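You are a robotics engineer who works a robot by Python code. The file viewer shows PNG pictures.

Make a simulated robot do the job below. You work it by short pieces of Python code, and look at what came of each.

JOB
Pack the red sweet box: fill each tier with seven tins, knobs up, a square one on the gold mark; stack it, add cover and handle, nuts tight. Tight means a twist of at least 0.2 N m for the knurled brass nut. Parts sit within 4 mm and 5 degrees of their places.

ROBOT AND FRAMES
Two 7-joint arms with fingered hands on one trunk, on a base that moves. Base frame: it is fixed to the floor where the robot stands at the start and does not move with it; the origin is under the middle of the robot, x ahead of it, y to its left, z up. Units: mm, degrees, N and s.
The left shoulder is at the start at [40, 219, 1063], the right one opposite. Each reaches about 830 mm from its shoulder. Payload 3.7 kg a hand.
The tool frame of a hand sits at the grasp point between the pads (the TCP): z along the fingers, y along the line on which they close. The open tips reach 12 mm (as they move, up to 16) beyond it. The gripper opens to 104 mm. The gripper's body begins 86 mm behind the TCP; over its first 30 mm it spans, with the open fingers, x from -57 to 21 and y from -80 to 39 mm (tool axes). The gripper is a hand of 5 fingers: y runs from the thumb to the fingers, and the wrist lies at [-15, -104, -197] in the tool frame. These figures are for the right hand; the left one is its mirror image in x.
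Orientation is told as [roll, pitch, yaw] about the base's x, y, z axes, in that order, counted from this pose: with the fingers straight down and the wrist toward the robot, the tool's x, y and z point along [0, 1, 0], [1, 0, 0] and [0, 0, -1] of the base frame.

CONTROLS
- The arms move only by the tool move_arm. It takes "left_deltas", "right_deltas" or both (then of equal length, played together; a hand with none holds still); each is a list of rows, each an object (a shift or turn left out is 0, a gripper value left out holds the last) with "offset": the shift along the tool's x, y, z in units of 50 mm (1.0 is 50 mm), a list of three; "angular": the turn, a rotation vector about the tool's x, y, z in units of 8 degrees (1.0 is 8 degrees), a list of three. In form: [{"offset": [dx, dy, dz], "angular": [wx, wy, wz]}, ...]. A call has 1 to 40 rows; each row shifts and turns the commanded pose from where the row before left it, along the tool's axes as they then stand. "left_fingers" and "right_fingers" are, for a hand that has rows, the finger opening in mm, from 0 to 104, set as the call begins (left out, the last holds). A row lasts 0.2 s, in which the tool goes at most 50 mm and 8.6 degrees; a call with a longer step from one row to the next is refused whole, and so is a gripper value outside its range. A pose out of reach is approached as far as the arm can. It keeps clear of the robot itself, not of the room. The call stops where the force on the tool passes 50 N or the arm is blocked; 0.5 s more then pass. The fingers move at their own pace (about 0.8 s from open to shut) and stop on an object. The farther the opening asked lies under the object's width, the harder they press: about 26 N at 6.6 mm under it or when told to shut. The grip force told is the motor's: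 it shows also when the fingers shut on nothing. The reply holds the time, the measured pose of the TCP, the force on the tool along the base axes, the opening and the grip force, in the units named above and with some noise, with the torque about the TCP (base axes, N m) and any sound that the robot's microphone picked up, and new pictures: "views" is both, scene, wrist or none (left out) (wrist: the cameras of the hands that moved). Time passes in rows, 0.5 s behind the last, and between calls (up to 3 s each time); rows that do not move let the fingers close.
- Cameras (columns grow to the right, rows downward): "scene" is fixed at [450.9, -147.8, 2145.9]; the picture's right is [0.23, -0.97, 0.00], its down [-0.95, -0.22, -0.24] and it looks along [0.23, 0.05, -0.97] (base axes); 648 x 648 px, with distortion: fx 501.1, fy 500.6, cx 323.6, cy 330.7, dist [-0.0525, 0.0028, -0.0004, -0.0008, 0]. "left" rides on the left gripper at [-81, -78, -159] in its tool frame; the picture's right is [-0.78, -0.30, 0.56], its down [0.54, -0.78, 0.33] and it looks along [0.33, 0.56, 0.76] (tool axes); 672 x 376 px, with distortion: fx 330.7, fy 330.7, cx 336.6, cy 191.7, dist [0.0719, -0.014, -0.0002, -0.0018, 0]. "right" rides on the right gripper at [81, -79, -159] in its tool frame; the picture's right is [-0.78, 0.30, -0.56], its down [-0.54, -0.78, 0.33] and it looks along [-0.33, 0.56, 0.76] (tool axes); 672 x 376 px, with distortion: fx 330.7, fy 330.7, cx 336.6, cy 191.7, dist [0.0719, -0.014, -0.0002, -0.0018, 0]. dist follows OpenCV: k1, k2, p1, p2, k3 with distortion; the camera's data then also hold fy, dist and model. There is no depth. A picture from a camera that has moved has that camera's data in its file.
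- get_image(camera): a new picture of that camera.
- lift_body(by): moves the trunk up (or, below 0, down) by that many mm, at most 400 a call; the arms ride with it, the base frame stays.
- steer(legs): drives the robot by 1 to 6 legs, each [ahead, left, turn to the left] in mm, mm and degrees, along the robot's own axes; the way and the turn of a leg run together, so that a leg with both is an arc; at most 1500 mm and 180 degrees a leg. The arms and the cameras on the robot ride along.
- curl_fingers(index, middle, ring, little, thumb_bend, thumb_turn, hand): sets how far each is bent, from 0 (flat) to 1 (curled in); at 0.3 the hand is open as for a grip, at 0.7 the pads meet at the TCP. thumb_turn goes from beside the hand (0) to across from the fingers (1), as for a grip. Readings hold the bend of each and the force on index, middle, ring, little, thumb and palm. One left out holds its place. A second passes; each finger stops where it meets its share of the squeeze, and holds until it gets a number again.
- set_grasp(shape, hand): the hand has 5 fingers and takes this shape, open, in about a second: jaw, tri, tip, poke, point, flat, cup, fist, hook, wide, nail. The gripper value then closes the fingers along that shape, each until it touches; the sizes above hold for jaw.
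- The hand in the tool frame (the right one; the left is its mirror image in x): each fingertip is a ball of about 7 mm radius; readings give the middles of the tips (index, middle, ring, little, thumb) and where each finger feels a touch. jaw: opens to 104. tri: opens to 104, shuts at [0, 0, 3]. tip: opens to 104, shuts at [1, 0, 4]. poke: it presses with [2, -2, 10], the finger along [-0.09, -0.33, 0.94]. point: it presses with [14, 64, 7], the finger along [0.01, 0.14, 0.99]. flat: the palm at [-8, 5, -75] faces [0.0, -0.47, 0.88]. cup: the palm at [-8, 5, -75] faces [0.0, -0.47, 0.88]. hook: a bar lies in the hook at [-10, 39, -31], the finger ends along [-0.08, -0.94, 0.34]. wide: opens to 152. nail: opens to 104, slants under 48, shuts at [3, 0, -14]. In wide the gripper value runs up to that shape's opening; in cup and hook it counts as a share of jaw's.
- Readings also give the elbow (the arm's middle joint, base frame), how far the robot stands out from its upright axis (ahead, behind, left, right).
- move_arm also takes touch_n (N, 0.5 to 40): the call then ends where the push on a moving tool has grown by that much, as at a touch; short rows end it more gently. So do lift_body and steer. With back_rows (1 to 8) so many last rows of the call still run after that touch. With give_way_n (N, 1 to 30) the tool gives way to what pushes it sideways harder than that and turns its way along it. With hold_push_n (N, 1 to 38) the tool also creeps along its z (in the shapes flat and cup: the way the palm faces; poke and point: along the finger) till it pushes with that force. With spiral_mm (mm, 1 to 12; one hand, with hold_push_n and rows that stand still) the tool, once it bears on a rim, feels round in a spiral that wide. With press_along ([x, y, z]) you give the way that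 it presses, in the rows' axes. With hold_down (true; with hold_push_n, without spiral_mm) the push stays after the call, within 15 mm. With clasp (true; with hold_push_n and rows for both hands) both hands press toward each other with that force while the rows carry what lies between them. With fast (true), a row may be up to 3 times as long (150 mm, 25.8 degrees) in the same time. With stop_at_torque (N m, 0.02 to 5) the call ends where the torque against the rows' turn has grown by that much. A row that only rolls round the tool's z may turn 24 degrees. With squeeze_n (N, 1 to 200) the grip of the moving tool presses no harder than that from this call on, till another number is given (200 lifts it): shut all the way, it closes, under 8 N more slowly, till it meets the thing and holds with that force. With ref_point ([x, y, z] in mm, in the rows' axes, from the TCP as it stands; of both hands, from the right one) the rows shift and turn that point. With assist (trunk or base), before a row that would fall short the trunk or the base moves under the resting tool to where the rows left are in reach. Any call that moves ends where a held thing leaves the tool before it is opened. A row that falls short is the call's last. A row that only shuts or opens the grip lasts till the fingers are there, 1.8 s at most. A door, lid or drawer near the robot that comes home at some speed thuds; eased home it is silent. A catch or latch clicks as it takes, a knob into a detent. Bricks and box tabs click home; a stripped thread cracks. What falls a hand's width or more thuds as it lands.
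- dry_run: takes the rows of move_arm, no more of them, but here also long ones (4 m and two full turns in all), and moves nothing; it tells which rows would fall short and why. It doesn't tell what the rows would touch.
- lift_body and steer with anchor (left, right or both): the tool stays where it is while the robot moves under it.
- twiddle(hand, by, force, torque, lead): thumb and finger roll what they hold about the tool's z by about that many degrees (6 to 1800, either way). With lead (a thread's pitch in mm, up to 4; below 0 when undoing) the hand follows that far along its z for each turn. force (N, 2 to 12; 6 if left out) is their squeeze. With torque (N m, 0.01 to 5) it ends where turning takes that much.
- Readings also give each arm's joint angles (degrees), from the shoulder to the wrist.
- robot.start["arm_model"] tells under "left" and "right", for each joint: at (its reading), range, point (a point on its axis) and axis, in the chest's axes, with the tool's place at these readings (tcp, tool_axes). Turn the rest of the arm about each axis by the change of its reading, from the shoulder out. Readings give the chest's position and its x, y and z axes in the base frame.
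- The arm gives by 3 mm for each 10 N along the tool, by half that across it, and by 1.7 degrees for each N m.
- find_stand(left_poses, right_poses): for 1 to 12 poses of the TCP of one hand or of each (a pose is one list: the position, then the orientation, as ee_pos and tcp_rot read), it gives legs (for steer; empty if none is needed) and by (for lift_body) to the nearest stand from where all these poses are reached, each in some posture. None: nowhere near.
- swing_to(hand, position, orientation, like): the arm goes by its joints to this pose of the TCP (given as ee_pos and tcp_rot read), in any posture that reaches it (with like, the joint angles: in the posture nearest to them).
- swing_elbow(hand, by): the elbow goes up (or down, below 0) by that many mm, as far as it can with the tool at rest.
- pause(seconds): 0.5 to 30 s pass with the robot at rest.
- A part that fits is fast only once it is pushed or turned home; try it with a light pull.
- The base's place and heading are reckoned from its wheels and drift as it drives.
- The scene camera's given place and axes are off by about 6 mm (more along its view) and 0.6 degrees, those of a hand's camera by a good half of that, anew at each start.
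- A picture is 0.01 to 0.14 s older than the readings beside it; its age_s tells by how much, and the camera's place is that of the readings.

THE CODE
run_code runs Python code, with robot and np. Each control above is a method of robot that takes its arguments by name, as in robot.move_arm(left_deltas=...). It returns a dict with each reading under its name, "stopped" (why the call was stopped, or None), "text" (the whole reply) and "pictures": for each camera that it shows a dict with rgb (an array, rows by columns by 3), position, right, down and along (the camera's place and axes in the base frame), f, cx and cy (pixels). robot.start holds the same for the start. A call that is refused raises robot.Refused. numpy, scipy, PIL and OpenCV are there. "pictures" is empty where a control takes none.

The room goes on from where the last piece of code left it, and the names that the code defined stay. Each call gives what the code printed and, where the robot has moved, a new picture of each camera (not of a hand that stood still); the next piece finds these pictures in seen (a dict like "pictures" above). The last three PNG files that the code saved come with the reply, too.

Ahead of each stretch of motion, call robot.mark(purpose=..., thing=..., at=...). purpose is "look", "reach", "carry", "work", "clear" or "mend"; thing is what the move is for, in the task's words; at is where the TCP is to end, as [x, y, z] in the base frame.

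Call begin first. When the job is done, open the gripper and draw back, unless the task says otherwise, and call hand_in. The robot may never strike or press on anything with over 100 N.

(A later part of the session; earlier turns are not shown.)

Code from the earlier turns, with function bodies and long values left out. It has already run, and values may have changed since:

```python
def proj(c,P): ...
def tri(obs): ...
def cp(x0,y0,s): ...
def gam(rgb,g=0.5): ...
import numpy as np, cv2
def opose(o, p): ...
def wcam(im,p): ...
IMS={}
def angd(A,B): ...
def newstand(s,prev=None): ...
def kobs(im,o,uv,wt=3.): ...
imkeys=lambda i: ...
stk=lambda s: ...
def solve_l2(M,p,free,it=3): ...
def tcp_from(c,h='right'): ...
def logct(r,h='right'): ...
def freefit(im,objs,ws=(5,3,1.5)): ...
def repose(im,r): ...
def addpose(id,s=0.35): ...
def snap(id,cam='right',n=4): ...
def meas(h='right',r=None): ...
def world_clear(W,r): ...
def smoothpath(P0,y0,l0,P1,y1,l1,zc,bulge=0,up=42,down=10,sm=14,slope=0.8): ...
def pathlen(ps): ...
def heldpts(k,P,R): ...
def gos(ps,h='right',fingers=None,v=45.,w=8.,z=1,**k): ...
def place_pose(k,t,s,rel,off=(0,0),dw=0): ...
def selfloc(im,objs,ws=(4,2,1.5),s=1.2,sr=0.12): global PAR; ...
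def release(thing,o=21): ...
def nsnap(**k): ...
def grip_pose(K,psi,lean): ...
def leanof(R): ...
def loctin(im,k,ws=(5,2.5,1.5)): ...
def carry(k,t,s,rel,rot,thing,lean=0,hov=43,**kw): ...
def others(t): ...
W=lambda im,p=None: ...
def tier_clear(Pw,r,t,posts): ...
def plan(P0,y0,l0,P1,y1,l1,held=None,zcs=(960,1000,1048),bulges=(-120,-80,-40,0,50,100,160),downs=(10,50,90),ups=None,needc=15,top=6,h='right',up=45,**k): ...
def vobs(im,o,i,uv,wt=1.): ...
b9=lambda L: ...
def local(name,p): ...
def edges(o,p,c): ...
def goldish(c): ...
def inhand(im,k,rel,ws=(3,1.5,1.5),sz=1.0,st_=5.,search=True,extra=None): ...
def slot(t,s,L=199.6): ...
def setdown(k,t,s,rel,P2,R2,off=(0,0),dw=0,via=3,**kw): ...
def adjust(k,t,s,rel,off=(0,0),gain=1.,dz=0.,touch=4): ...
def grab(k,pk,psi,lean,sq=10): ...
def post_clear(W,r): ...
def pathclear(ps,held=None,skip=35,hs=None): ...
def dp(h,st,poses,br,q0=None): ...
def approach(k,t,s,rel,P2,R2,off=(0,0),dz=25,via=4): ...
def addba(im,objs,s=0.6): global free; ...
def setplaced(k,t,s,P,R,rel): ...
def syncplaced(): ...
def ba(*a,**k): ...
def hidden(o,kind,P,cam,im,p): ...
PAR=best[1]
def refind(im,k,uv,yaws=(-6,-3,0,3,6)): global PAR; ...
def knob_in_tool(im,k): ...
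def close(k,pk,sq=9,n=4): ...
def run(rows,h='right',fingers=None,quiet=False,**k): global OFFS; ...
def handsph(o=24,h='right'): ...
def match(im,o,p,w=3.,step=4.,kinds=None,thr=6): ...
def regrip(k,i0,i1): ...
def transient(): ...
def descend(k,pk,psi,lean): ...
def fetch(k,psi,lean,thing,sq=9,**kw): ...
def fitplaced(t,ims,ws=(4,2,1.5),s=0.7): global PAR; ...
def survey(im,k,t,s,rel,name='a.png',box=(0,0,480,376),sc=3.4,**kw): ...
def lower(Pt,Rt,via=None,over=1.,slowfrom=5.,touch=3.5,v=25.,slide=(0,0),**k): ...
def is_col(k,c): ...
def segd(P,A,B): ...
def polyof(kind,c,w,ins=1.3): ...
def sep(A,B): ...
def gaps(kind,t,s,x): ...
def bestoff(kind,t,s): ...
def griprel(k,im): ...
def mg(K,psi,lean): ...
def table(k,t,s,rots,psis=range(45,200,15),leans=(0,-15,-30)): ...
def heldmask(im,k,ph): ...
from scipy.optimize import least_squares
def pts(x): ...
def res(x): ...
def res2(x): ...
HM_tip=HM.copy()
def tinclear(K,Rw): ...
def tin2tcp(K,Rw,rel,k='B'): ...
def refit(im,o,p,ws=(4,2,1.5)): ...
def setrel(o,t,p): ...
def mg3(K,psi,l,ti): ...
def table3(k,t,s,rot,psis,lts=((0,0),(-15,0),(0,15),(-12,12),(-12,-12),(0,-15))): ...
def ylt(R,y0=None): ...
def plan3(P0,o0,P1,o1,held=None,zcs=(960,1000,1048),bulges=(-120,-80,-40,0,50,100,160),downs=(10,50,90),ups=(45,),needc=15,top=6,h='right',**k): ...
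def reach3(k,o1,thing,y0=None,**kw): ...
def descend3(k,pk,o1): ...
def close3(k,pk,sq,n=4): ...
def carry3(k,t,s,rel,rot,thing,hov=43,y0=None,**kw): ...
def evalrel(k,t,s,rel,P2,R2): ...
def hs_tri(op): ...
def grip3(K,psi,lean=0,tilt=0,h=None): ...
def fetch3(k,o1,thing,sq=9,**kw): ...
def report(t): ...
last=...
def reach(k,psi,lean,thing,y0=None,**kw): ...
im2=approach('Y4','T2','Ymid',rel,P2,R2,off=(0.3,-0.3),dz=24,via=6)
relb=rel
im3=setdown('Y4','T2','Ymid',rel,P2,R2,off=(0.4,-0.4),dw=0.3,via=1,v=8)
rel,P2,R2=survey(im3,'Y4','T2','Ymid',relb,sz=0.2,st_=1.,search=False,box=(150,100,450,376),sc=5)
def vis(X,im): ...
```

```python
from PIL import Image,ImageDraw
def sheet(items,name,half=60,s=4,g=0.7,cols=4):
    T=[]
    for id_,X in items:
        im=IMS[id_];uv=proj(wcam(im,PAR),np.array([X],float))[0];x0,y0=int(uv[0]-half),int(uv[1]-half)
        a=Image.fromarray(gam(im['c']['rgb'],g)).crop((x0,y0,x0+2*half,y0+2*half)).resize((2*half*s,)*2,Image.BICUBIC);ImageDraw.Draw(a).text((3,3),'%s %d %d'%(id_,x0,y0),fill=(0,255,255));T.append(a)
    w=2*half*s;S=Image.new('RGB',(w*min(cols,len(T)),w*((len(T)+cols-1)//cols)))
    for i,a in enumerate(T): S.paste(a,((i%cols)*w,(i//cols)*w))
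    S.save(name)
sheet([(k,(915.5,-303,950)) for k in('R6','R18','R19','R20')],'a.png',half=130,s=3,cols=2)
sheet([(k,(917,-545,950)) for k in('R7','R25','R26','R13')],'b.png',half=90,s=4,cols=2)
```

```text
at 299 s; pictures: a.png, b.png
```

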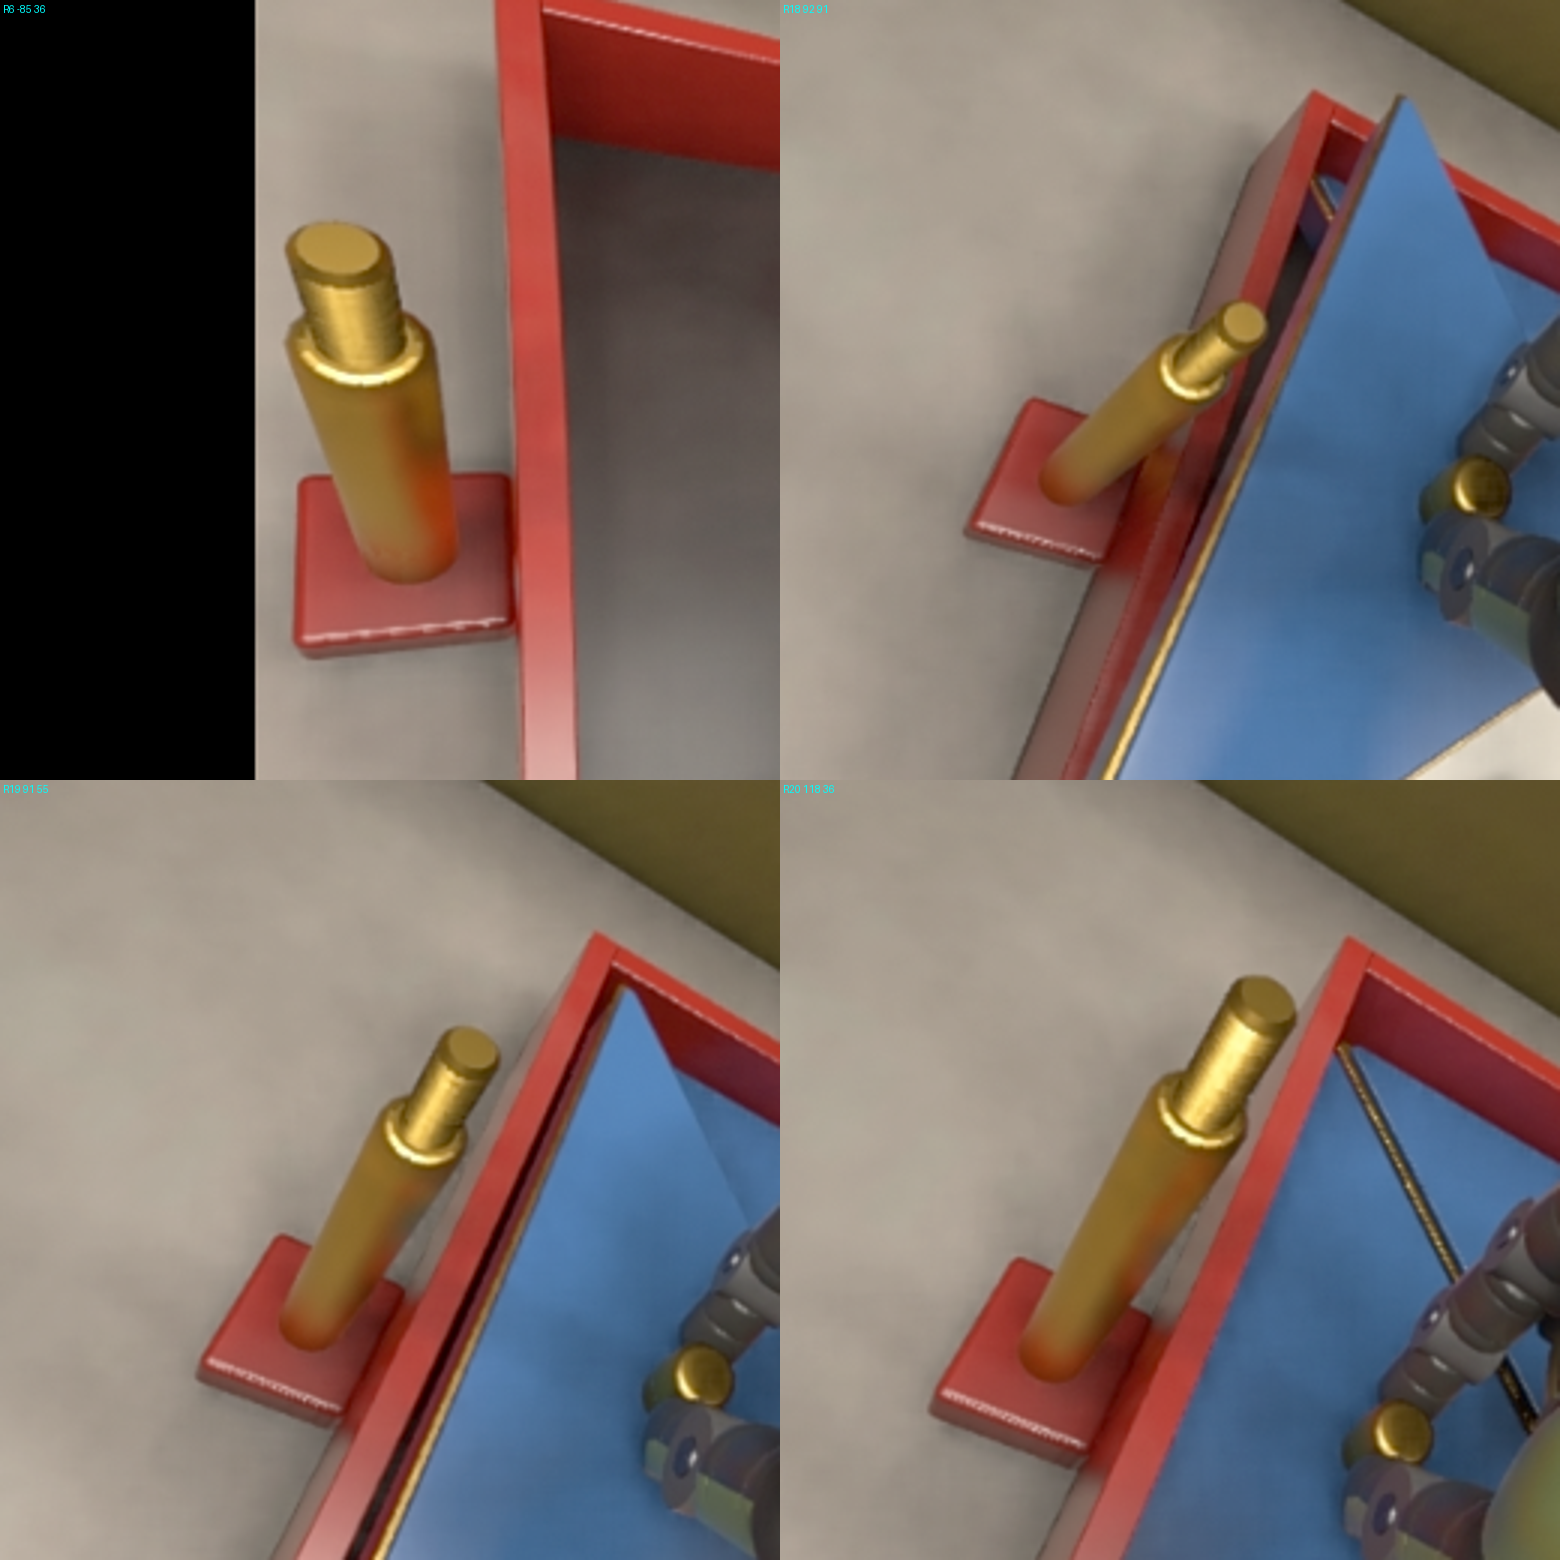

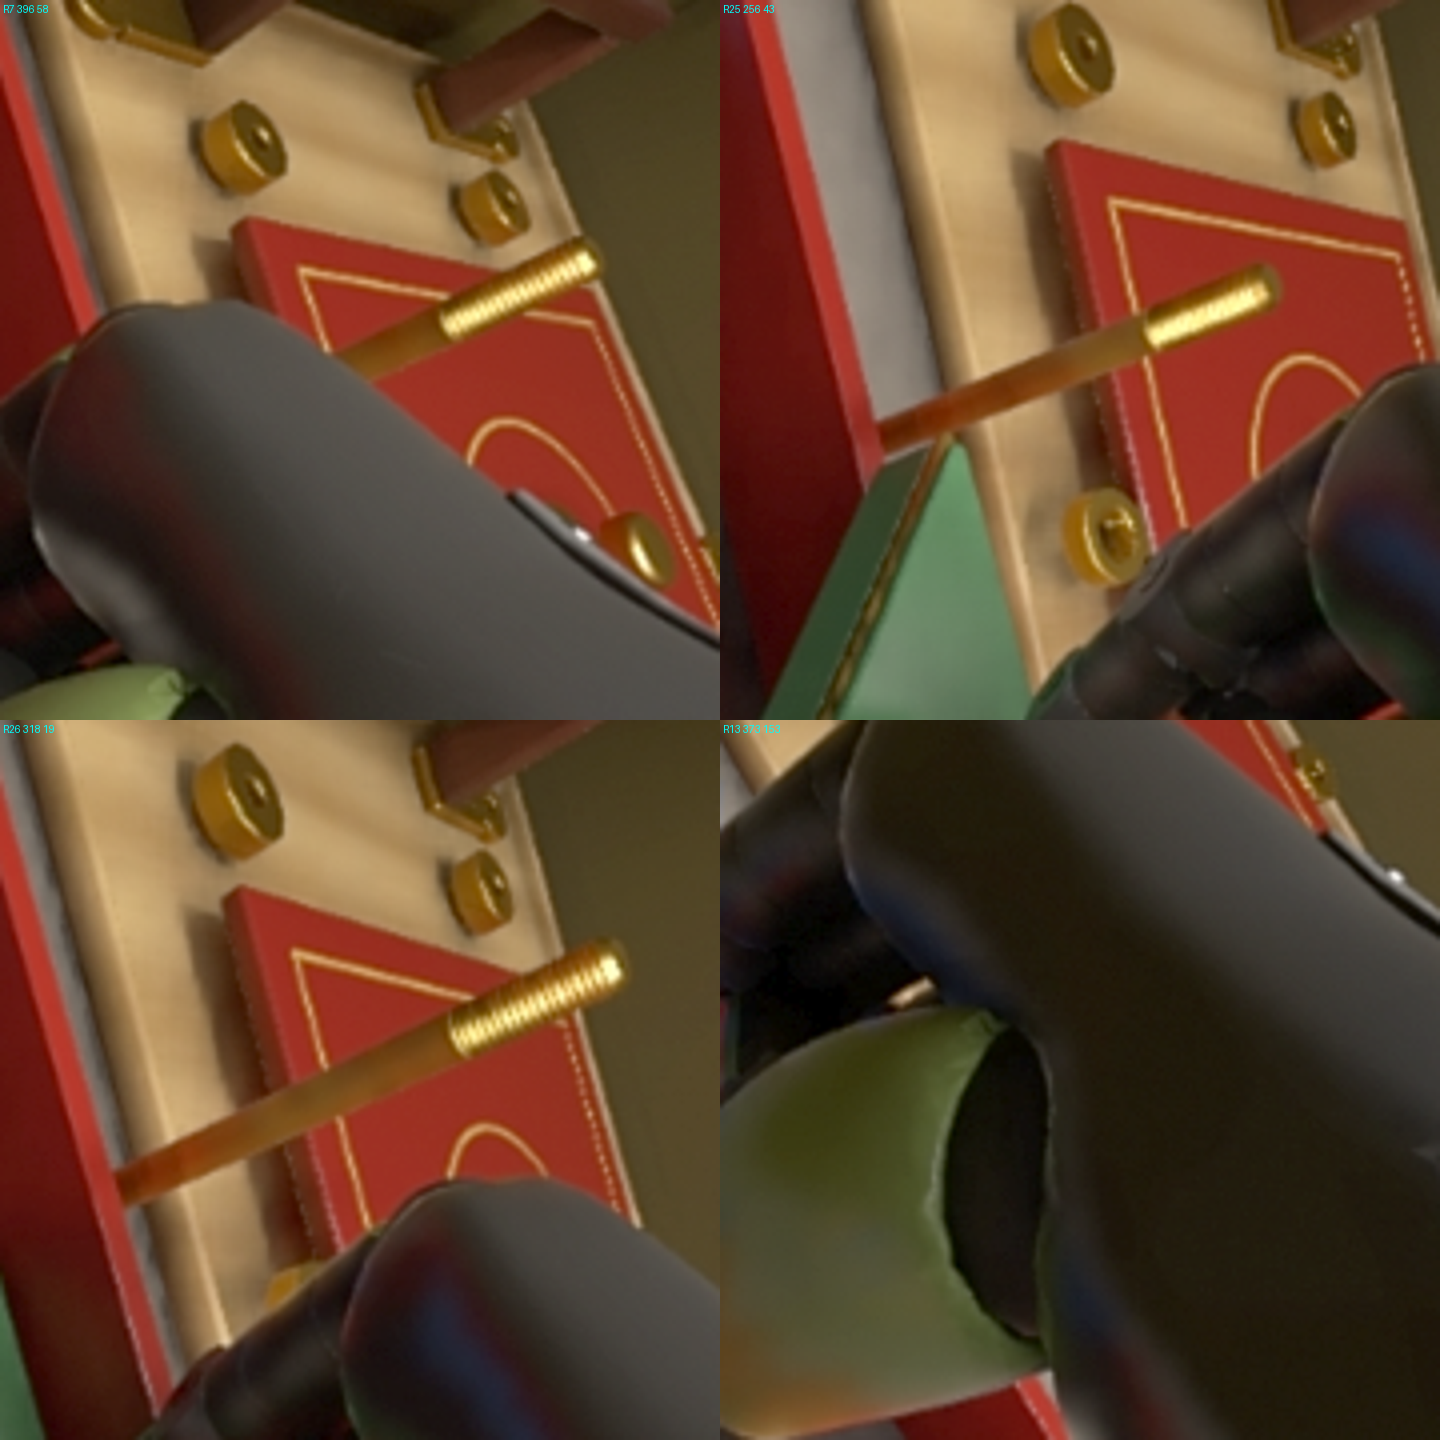

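```python
from scipy.ndimage import map_coordinates,gaussian_filter
def fimg(im):
    if 'g3' not in im: im['g3']=np.stack([gaussian_filter(np.sqrt(im['c']['rgb'][...,i].astype(float)/255),0.6) for i in range(3)],-1)*255
    return im['g3']
def prim_pts(pr,C):
    "pr=(kind,R,t,...) local z is the axis; returns points and tangents in the world"
    k,R,t=pr[:3];l=R.T@(C-t);ph=np.arctan2(l[1],l[0])
    if k=='c':
        z,r,a0,a1=pr[3:];a=ph+np.radians(np.linspace(a0,a1,max(4,int((a1-a0)/9))));X=np.c_[r*np.cos(a),r*np.sin(a),0*a+z];T=np.c_[-np.sin(a),np.cos(a),0*a]
    elif k=='s':
        z0,z1,r,n=pr[3:];d=np.arccos(min(1,r/max(np.hypot(*l[:2]),r+1e-3)));z=np.linspace(z0,z1,n)
        X=np.concatenate([np.c_[0*z+r*np.cos(ph+s*d),0*z+r*np.sin(ph+s*d),z] for s in(1,-1)]);T=np.tile([0,0,1.],(2*n,1))
    else:
        A,B,n=np.array(pr[3],float),np.array(pr[4],float),pr[5];X=A+(B-A)*np.linspace(0,1,n)[:,None];T=np.tile((B-A)/np.linalg.norm(B-A),(n,1))
    return X@R.T+t,T@R.T
def mpts(model,x,c):
    o=[prim_pts(pr,c['position']) for pr in model(x)];return np.concatenate([a for a,b in o]),np.concatenate([b for a,b in o])
def ematch(im,c,X,T,w,thr=3.,mask=None):
    uv=proj(c,X);t=proj(c,X+T*0.2)-uv;t/=np.linalg.norm(t,axis=1)[:,None]+1e-9;n=np.c_[-t[:,1],t[:,0]]
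    s=np.arange(-w-1,w+1.01,0.25);G=fimg(im);H_,W_=G.shape[:2];Q=uv[:,None]+n[:,None]*s[None,:,None]
    prof=sum(np.stack([map_coordinates(G[...,i],[Q[...,1]+t[:,1:]*e,Q[...,0]+t[:,:1]*e],order=1,mode='nearest') for i in range(3)],-1) for e in(-.7,0,.7))/3
    g=np.linalg.norm(prof[:,4:]-prof[:,:-4],axis=2);s=s[2:-2];gw=g*np.exp(-.5*(s/(w*1.1))**2)
    loc=np.zeros_like(g,bool);loc[:,1:-1]=(g[:,1:-1]>=g[:,2:])&(g[:,1:-1]>=g[:,:-2]);j=np.where(loc,gw,0).argmax(1);i=np.arange(len(j));jj=np.clip(j,1,len(s)-2)
    a,b,d=g[i,jj-1],g[i,jj],g[i,jj+1];off=s[jj]+0.25*np.clip((a-d)/(2*(a-2*b+d)-1e-9),-1,1)
    ok=loc[i,j]&(b>thr)&(uv[:,0]>3)&(uv[:,0]<W_-4)&(uv[:,1]>4)&(uv[:,1]<H_-4)&((X-c['position'])@c['along']>10)
    if mask is not None: ok&=~mask[np.clip(uv[:,1].astype(int),0,H_-1),np.clip(uv[:,0].astype(int),0,W_-1)]
    return ok,uv+n*off[:,None],n
def efit(views,x0,pri,ws=(3,2,1.2),verbose=True,thr=3.):
    "views: (im,cam or function of x,model,mask)"
    names=list(pri);x=dict(x0);v0=np.array([x0[k] for k in names],float);sg=np.array([pri[k] for k in names])
    cam=lambda c,x:c(x) if callable(c) else c
    for w in ws:
        Ms=[ematch(im,cam(c,x),*mpts(m,x,cam(c,x)),w,thr,mk) for im,c,m,mk in views]
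        def f(v):
            q=dict(x);q.update(zip(names,v));o=[]
            for (im,c,m,mk),(ok,e,n) in zip(views,Ms):
                cc=cam(c,q);o.append(((proj(cc,mpts(m,q,cc)[0])-e)*n).sum(1)[ok])
            r=np.concatenate(o)/0.5;return np.r_[np.sign(r)*np.sqrt(2*np.log1p(r*r/2)),(v-v0)/sg]
        s=least_squares(f,[x[k] for k in names],diff_step=None,x_scale=sg,method='lm');x.update(zip(names,s.x))
    sd=np.sqrt(np.diag(np.linalg.inv(s.jac.T@s.jac)));efit.Ms=Ms;efit.sd=dict(zip(names,sd))
    if verbose: print('n',[int(m[0].sum()) for m in Ms],'res %.2f'%(np.std(s.fun[:-len(names)])*.5),' '.join('%s=%.2f(%.2f)'%(k,x[k],d) for k,d in zip(names,sd)))
    return x
def eshow(views,x,name,half=60,s=5,cols=3,g=0.7,cen=None):
    T=[]
    for im,c,m,mk in views:
        c=c(x) if callable(c) else c;uv=proj(c,mpts(m,x,c)[0]);u=(uv.min(0)+uv.max(0))/2 if cen is None else proj(c,np.array([cen],float))[0];x0,y0=int(u[0]-half),int(u[1]-half)
        a=Image.fromarray(gam(im['c']['rgb'],g)).crop((x0,y0,x0+2*half,y0+2*half)).resize((int(2*half*s),)*2,Image.BICUBIC);d=ImageDraw.Draw(a);d.text((3,3),'%s %d %d'%(im['id'],x0,y0),fill=(0,255,255))
        for q in (uv-[x0,y0]+.5)*s: d.ellipse([q[0]-1.3,q[1]-1.3,q[0]+1.3,q[1]+1.3],fill=(0,255,255))
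        T.append(a)
    w=int(2*half*s);S=Image.new('RGB',(w*min(cols,len(T)),w*((len(T)+cols-1)//cols)))
    for i,a in enumerate(T): S.paste(a,((i%cols)*w,(i//cols)*w))
    S.save(name)
CAMS={}
def loccam(id_,objs):
    im=IMS[id_];k=im.get('kinds');im['kinds']=('rimo_n','rimo_f','rimi_n','rimi_f');print(id_,end=' ')
    selfloc(im,objs,s=0.8,ws=(3,1.5));CAMS[id_]=wcam(im,selfloc.p)
    if k: im['kinds']=k
    else: im.pop('kinds')
for k in('R6','R18','R19','R20','R7','R25','R26'): loccam(k,['T1'])
RT1,cT1=opose('T1',PAR)
A=cp(-85,36,3)(335,248),cp(92,91,3)(1243-780,323),cp(91,55,3)(468,1047-780),cp(118,36,3)(1262-780,998-780)
X=tri([(CAMS[k],u) for k,u in zip(('R6','R18','R19','R20'),A)]);print(X)
X=X[0] if isinstance(X,tuple) else X;print(RT1.T@(X-cT1))
```

```text
R6 selfloc n=146 res 0.21 dTCP [ 0.4 -0.4 -0.2] drot [-0.02, -0.01, -0.03] sd [0.42, 0.3, 0.33]
R18 selfloc n=50 res 0.16 dTCP [0.3 0.7 0.2] drot [0.02, -0.02, 0.04] sd [0.6, 0.41, 0.61]
R19 selfloc n=28 res 0.20 dTCP [-0.2 -1.  -0.1] drot [-0.06, 0.03, -0.01] sd [0.65, 0.5, 0.65]
R20 selfloc n=27 res 0.10 dTCP [-0.5  0.  -0.5] drot [0.01, 0.06, -0.0] sd [0.67, 0.47, 0.62]
R7 selfloc n=112 res 0.30 dTCP [-0.2 -0.2 -1. ] drot [0.06, 0.07, 0.08] sd [0.39, 0.23, 0.34]
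R25 selfloc n=34 res 0.08 dTCP [-0.6 -0.1  0.2] drot [-0.01, 0.04, -0.01] sd [0.48, 0.64, 0.64]
R26 selfloc n=42 res 0.31 dTCP [ 0.3 -0.5  0.6] drot [-0.05, -0.03, -0.01] sd [0.45, 0.68, 0.56]
(array([ 914.7, -302.3,  988.9]), [array([ 2.1, -0.2]), array([0.9, 0.1]), array([-3.9, -1.4]), array([1.7, 1. ])])
[ -0.4 121.5  78.2]
at 299 s; pictures: none, as the robot has not moved
```

```python
def shifted(id_):
    def f(x):
        c=dict(CAMS[id_]);c['position']=c['position']+[x[id_+'x'],x[id_+'y'],x[id_+'z']];return c
    return f
def nuis(ids,x0,pri,s=0.5):
    for k in ids:
        for f in 'xyz': x0[k+f]=0.;pri[k+f]=s
def postL(x):
    t=cT1+RT1@[x['pa'],x['pb'],0];return [('c',RT1,t,x['zt'],x['rt'],-180,171),('s',RT1,t,x['zs']+8,x['zt']-3,x['r1'],8),('s',RT1,t,x['zb']+6,x['zs']-4,x['r2'],14),('c',RT1,t,x['zb'],x['r2'],-70,70),('c',RT1,t,x['zs'],x['r1'],-60,60)]
ids=('R6','R18','R19','R20');x0=dict(pa=-.4,pb=121.5,zt=78,rt=3.1,r1=4,r2=7,zs=55,zb=-25);pri=dict(pa=1,pb=1,zt=2,rt=.5,r1=.5,r2=1,zs=4,zb=5);nuis(ids,x0,pri,.7)
zs_=tri([(CAMS['R6'],cp(-85,36,3)(358,345)),(CAMS['R18'],cp(92,91,3)(1193-780,368)),(CAMS['R20'],cp(118,36,3)(1203-780,1110-780))]);zb_=tri([(CAMS['R6'],cp(-85,36,3)(408,548)),(CAMS['R18'],cp(92,91,3)(1067-780,480)),(CAMS['R20'],cp(118,36,3)(1052-780,1355-780))])
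print(RT1.T@(zs_[0]-cT1),RT1.T@(zb_[0]-cT1));x0['zs']=zs_[0][2]-cT1[2];x0['zb']=zb_[0][2]-cT1[2]
V=[(IMS[k],shifted(k),postL,None) for k in ids];xL=efit(V,x0,pri,ws=(5,3,2,1.2));eshow(V,xL,'a.png',half=75,s=5,cols=2)
def postR(x):
    t=cT1+RT1@[x['pa'],x['pb'],0];return [('s',RT1,t,25,x['zt']-3,x['r1'],25),('c',RT1,t,x['zt'],3.1,120,240)]
ids=('R7','R25','R26');x0=dict(pa=0,pb=-121.5,zt=78,r1=4);pri=dict(pa=1,pb=1,zt=2,r1=.5);nuis(ids,x0,pri,.5)
V=[(IMS[k],shifted(k),postR,HM_tip) for k in ids];xR=efit(V,x0,pri);eshow(V,xR,'b.png',half=60,s=5,cols=3)
```

```text
[ -1.  121.9  56.6] [  0.2 122.  -35.2]
n [111, 109, 111, 111] res 0.32 pa=-0.17(0.61) pb=121.24(0.33) zt=78.23(0.90) rt=3.00(0.03) r1=3.89(0.04) r2=6.32(0.05) zs=55.15(1.07) zb=-32.71(1.75) R6x=0.21(0.35) R6y=-0.51(0.36) R6z=0.03(0.44) R18x=0.09(0.35) R18y=-0.52(0.38) R18z=-0.03(0.48) R19x=-0.59(0.37) R19y=1.61(0.33) R19z=0.31(0.40) R20x=0.18(0.37) R20y=-0.45(0.33) R20z=-0.34(0.42)
n [38, 62, 53] res 0.39 pa=0.62(0.35) pb=-121.74(0.91) zt=77.73(0.44) r1=3.06(0.04) R7x=-0.11(0.30) R7y=-0.03(0.47) R7z=0.19(0.32) R25x=-0.36(0.30) R25y=-0.00(0.46) R25z=-0.41(0.36) R26x=0.31(0.30) R26y=0.09(0.48) R26z=0.24(0.32)
at 299 s; pictures: a.png, b.png
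```

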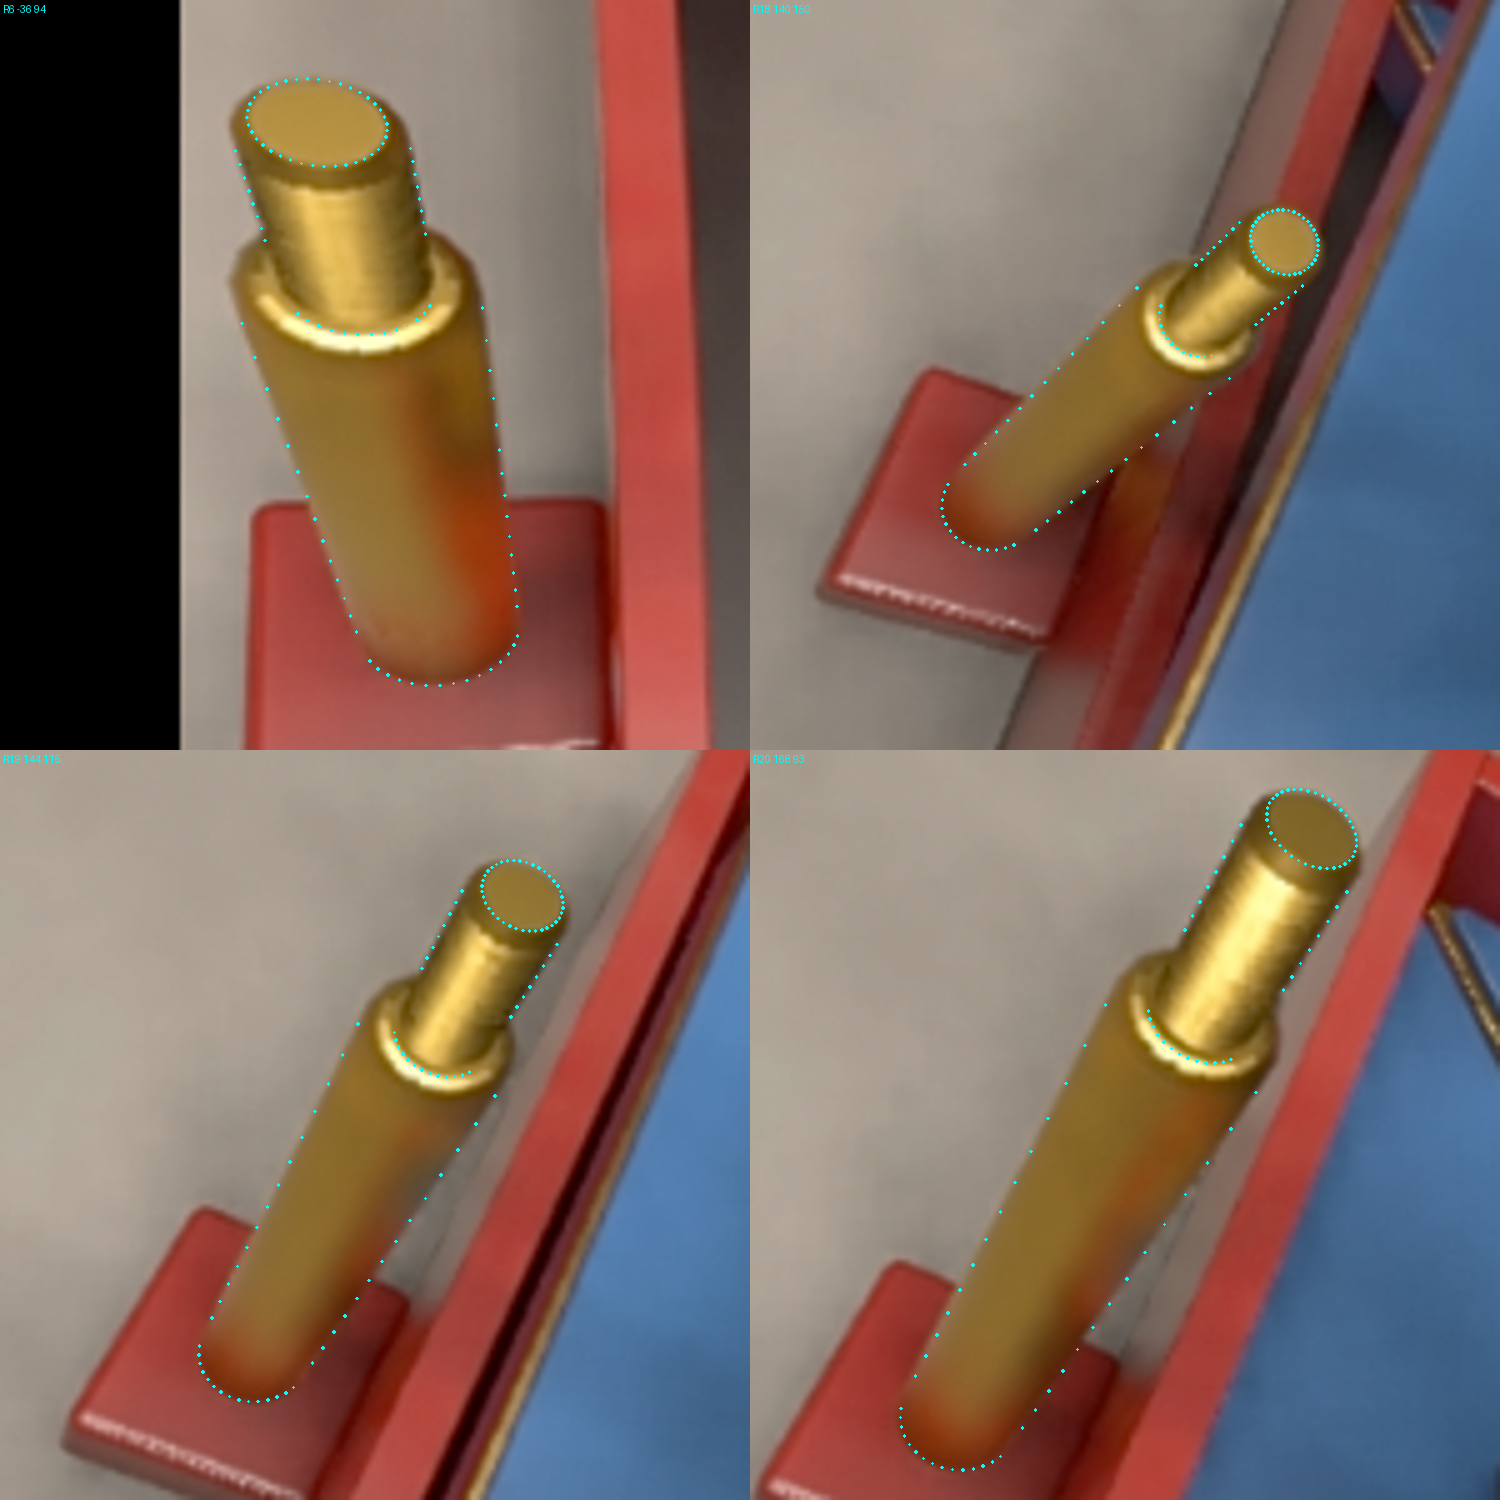

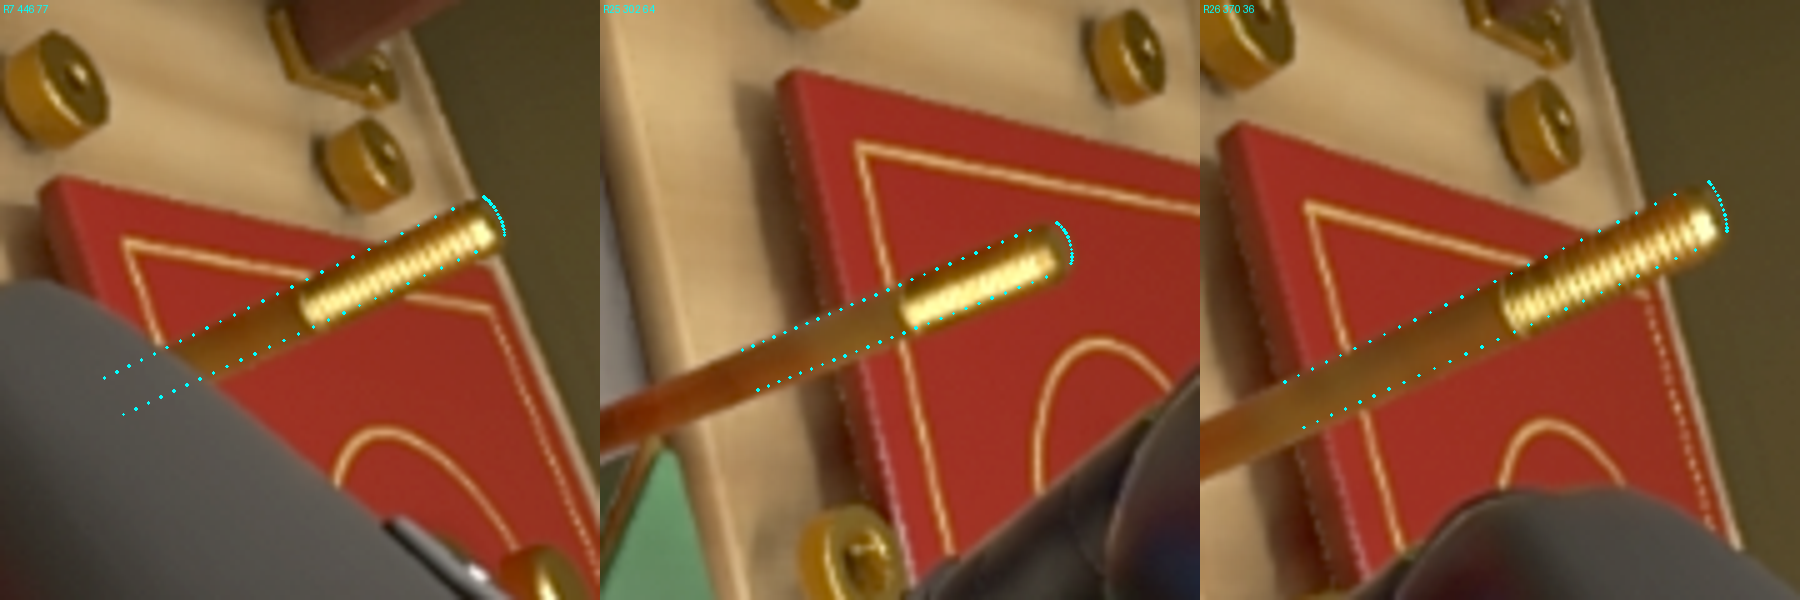

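```python
idL=('R47','R48','R58','R60','R66','R67','R68');idR=('R58','R60','R74','R76','R77','R79','R90','R92')
for k in sorted(set(idL+idR)): loccam(k,['T2'])
RT2,cT2=opose('T2',PAR)
sheet([(k,(669,-631,908)) for k in idL],'a.png',half=50,s=4)
sheet([(k,(664,-874,910)) for k in idR],'b.png',half=28,s=7)
```

```text
R47 selfloc n=110 res 0.22 dTCP [-0.1  0.  -0.1] drot [0.01, -0.02, -0.01] sd [0.32, 0.24, 0.41]
R48 selfloc n=80 res 0.28 dTCP [ 0.3 -0.6  0.5] drot [-0.01, -0.05, -0.07] sd [0.45, 0.17, 0.44]
R58 selfloc n=83 res 0.25 dTCP [ 0.2 -1.2  0.2] drot [-0.09, -0.03, -0.07] sd [0.44, 0.27, 0.33]
R60 selfloc n=108 res 0.27 dTCP [ 0.2 -1.1 -0.4] drot [-0.12, 0.01, -0.0] sd [0.42, 0.2, 0.25]
R66 selfloc n=62 res 0.22 dTCP [ 0.8 -0.7  0.6] drot [-0.03, -0.08, 0.01] sd [0.6, 0.34, 0.58]
R67 selfloc n=38 res 0.16 dTCP [0.2 0.  0.1] drot [-0.0, -0.02, -0.0] sd [0.64, 0.42, 0.67]
R68 selfloc n=25 res 0.04 dTCP [ 0.4 -0.1  0.4] drot [-0.02, -0.04, 0.01] sd [0.65, 0.49, 0.63]
R74 selfloc n=33 res 0.32 dTCP [-0.  -0.3  0.2] drot [-0.03, -0.01, -0.02] sd [0.8, 0.57, 0.7]
R76 selfloc n=34 res 0.20 dTCP [ 0.2 -0.5  0.2] drot [-0.04, -0.01, 0.01] sd [0.5, 0.6, 0.64]
R77 selfloc n=34 res 0.08 dTCP [-0.  -0.7  0.6] drot [-0.06, 0.0, -0.0] sd [0.8, 0.62, 0.66]
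R79 selfloc n=45 res 0.31 dTCP [-0.  -0.6  0.5] drot [-0.05, -0.02, -0.02] sd [0.8, 0.63, 0.63]
R90 selfloc n=86 res 0.19 dTCP [ 0.  -1.2  1.1] drot [-0.11, 0.02, -0.06] sd [0.35, 0.51, 0.42]
R92 selfloc n=35 res 0.24 dTCP [-0.  -1.1  0.9] drot [-0.09, -0.01, -0.01] sd [0.8, 0.64, 0.62]
at 299 s; pictures: a.png, b.png
```

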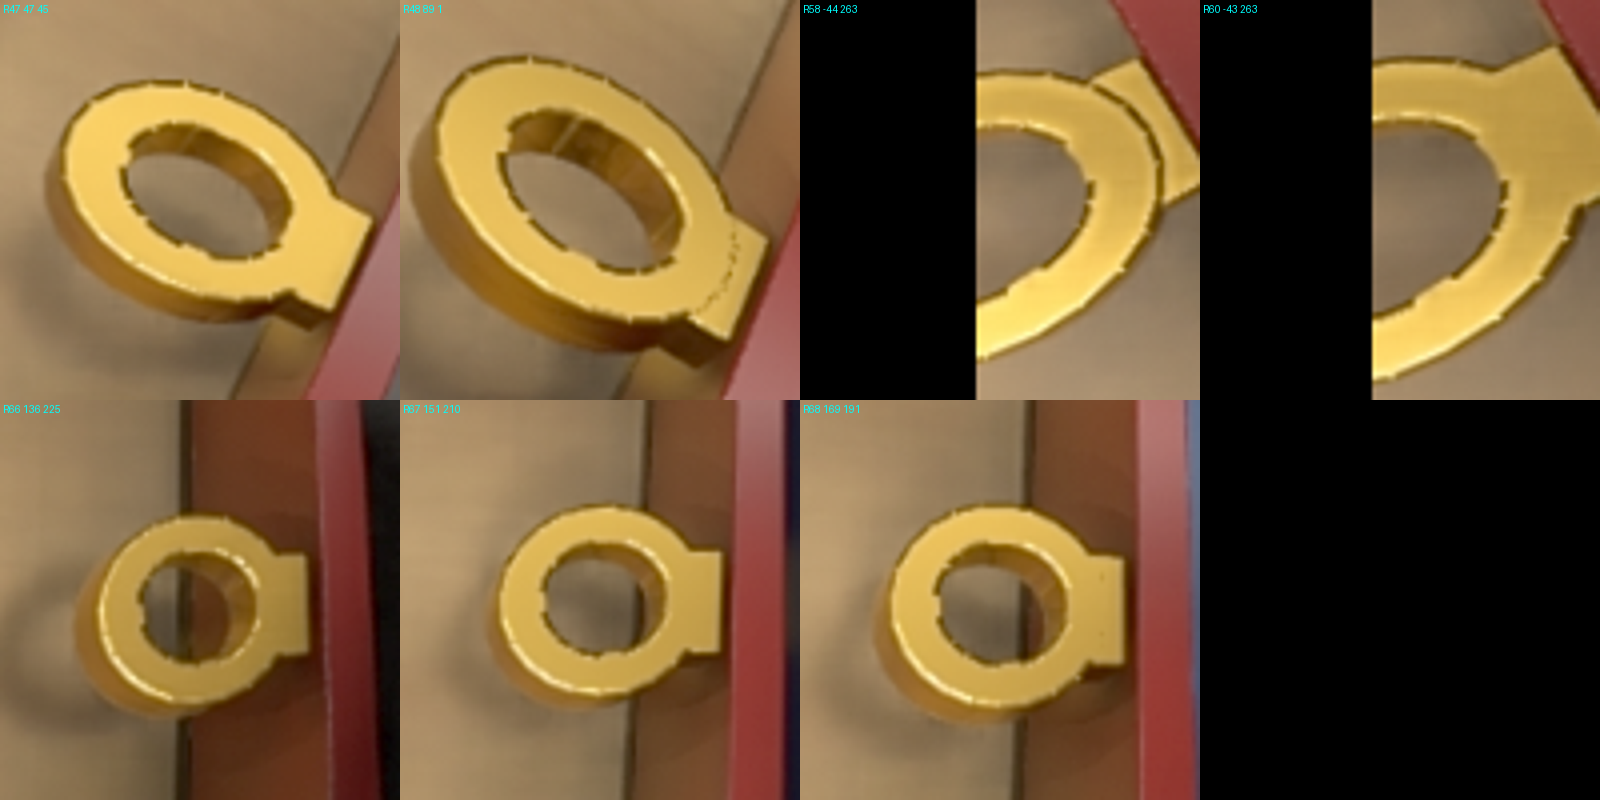

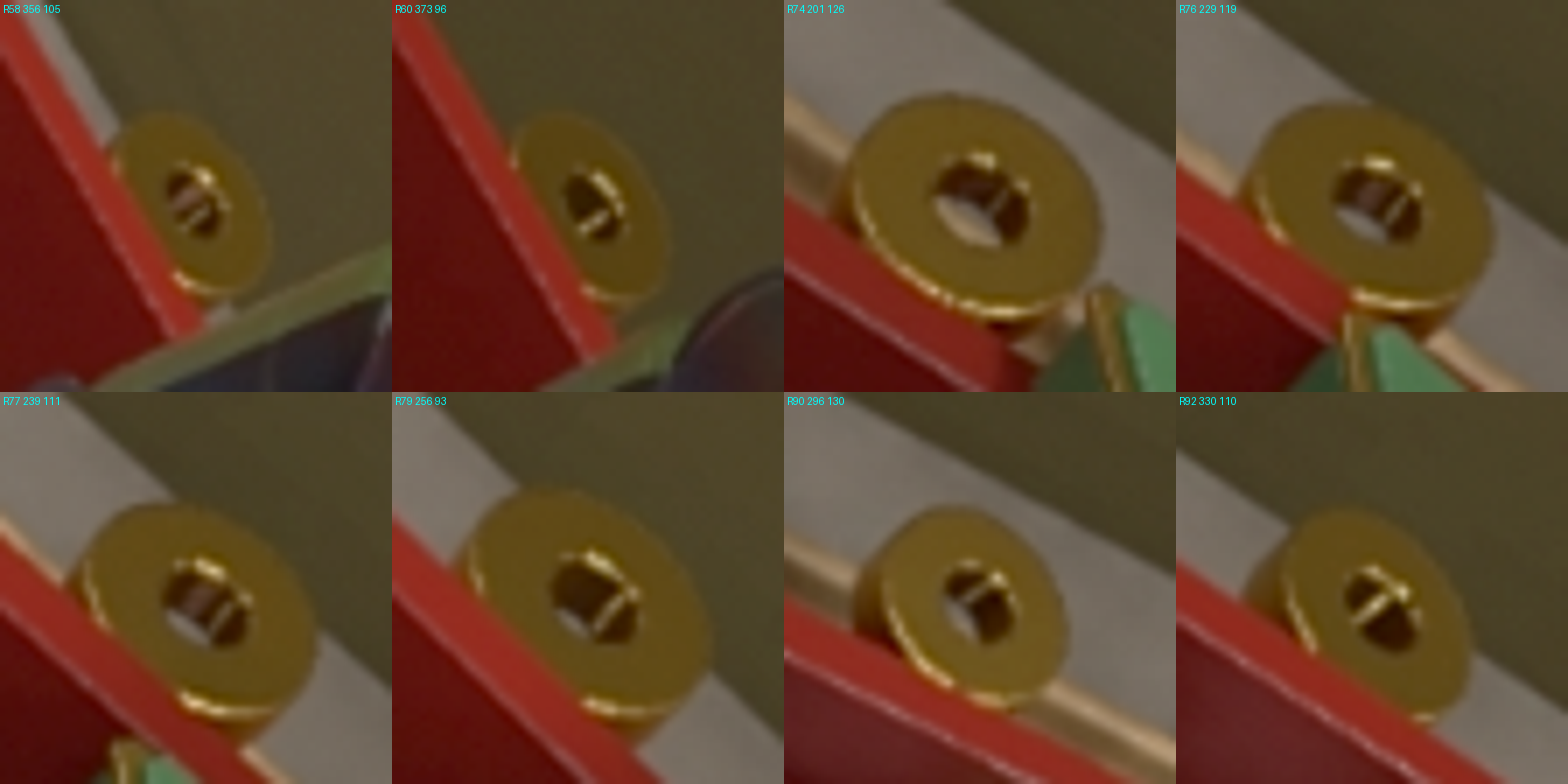

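```python
def eye(x):
    t=cT2+RT2@[x['ea'],x['eb'],0];return [('c',RT2,t,x['ez'],x['ro'],-180,171),('c',RT2,t,x['ez'],x['ri'],-180,171),('c',RT2,t,x['ez']-x['et'],x['rb'],135,225)]
ids=('R47','R48','R58','R60','R66','R67','R68');x0=dict(ea=0,eb=121.3,ez=-4,ro=12,ri=7.6,rb=7.4,et=7);pri=dict(ea=1,eb=1,ez=3,ro=1,ri=1,rb=.3,et=2);nuis(ids,x0,pri,.4)
X=tri([(CAMS['R47'],cp(47,45,4)(208,190)),(CAMS['R48'],cp(89,1,4)(592-400,190)),(CAMS['R67'],cp(151,210,4)(605-400,598-400))]);print(RT2.T@(X[0]-cT2));x0['ez']=X[0][2]-cT2[2]
V=[(IMS[k],shifted(k),eye,None) for k in ids];xeL=efit(V,x0,pri,ws=(3,2,1.2));eshow(V,xeL,'a.png',half=50,s=4,cols=4)
def eyeR(x):
    t=cT2+RT2@[x['ea'],x['eb'],0];return [('c',RT2,t,x['ez'],x['ro'],70,290),('c',RT2,t,x['ez'],x['ri'],-70,70),('c',RT2,t,x['ez'],x['ri']+.3,110,250)]
ids=('R58','R74','R76','R77','R79','R90','R92');x0=dict(ea=0,eb=-121.3,ez=xeL['ez'],ro=12,ri=4.6);pri=dict(ea=1,eb=1,ez=1,ro=1,ri=1);nuis(ids,x0,pri,.5)
V=[(IMS[k],shifted(k),eyeR,None) for k in ids];xeR=efit(V,x0,pri,ws=(2.5,1.5,1.),thr=2);eshow(V,xeR,'b.png',half=28,s=7,cols=4)
```

```text
[ -0.2 122.1  -3.9]
n [82, 86, 33, 32, 83, 82, 84] res 0.36 ea=-0.25(0.24) eb=121.98(0.17) ez=-4.24(0.59) ro=12.03(0.05) ri=7.56(0.03) rb=7.26(0.15) et=7.21(0.30) R47x=-0.16(0.23) R47y=0.16(0.16) R47z=-0.02(0.31) R48x=-0.00(0.26) R48y=0.11(0.16) R48z=-0.03(0.29) R58x=-0.20(0.19) R58y=-0.07(0.20) R58z=0.13(0.38) R60x=0.25(0.19) R60y=-0.11(0.20) R60z=0.10(0.37) R66x=-0.04(0.18) R66y=-0.15(0.25) R66z=-0.08(0.33) R67x=-0.18(0.18) R67y=0.01(0.18) R67z=0.07(0.33) R68x=0.35(0.18) R68y=-0.07(0.19) R68z=-0.17(0.31)
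n [51, 54, 54, 54, 54, 54, 54] res 0.34 ea=-0.37(0.19) eb=-121.49(0.48) ez=-3.74(0.49) ro=12.50(0.05) ri=4.30(0.04) R58x=-0.13(0.23) R58y=-0.03(0.42) R58z=0.28(0.34) R74x=-0.58(0.20) R74y=0.02(0.34) R74z=-0.17(0.41) R76x=-0.63(0.22) R76y=-0.02(0.36) R76z=-0.01(0.38) R77x=0.83(0.22) R77y=0.05(0.37) R77z=0.00(0.37) R79x=0.30(0.22) R79y=0.01(0.38) R79z=0.10(0.35) R90x=-0.45(0.31) R90y=0.08(0.34) R90z=-0.05(0.38) R92x=0.76(0.32) R92y=-0.05(0.37) R92z=-0.28(0.35)
at 299 s; pictures: a.png, b.png
```

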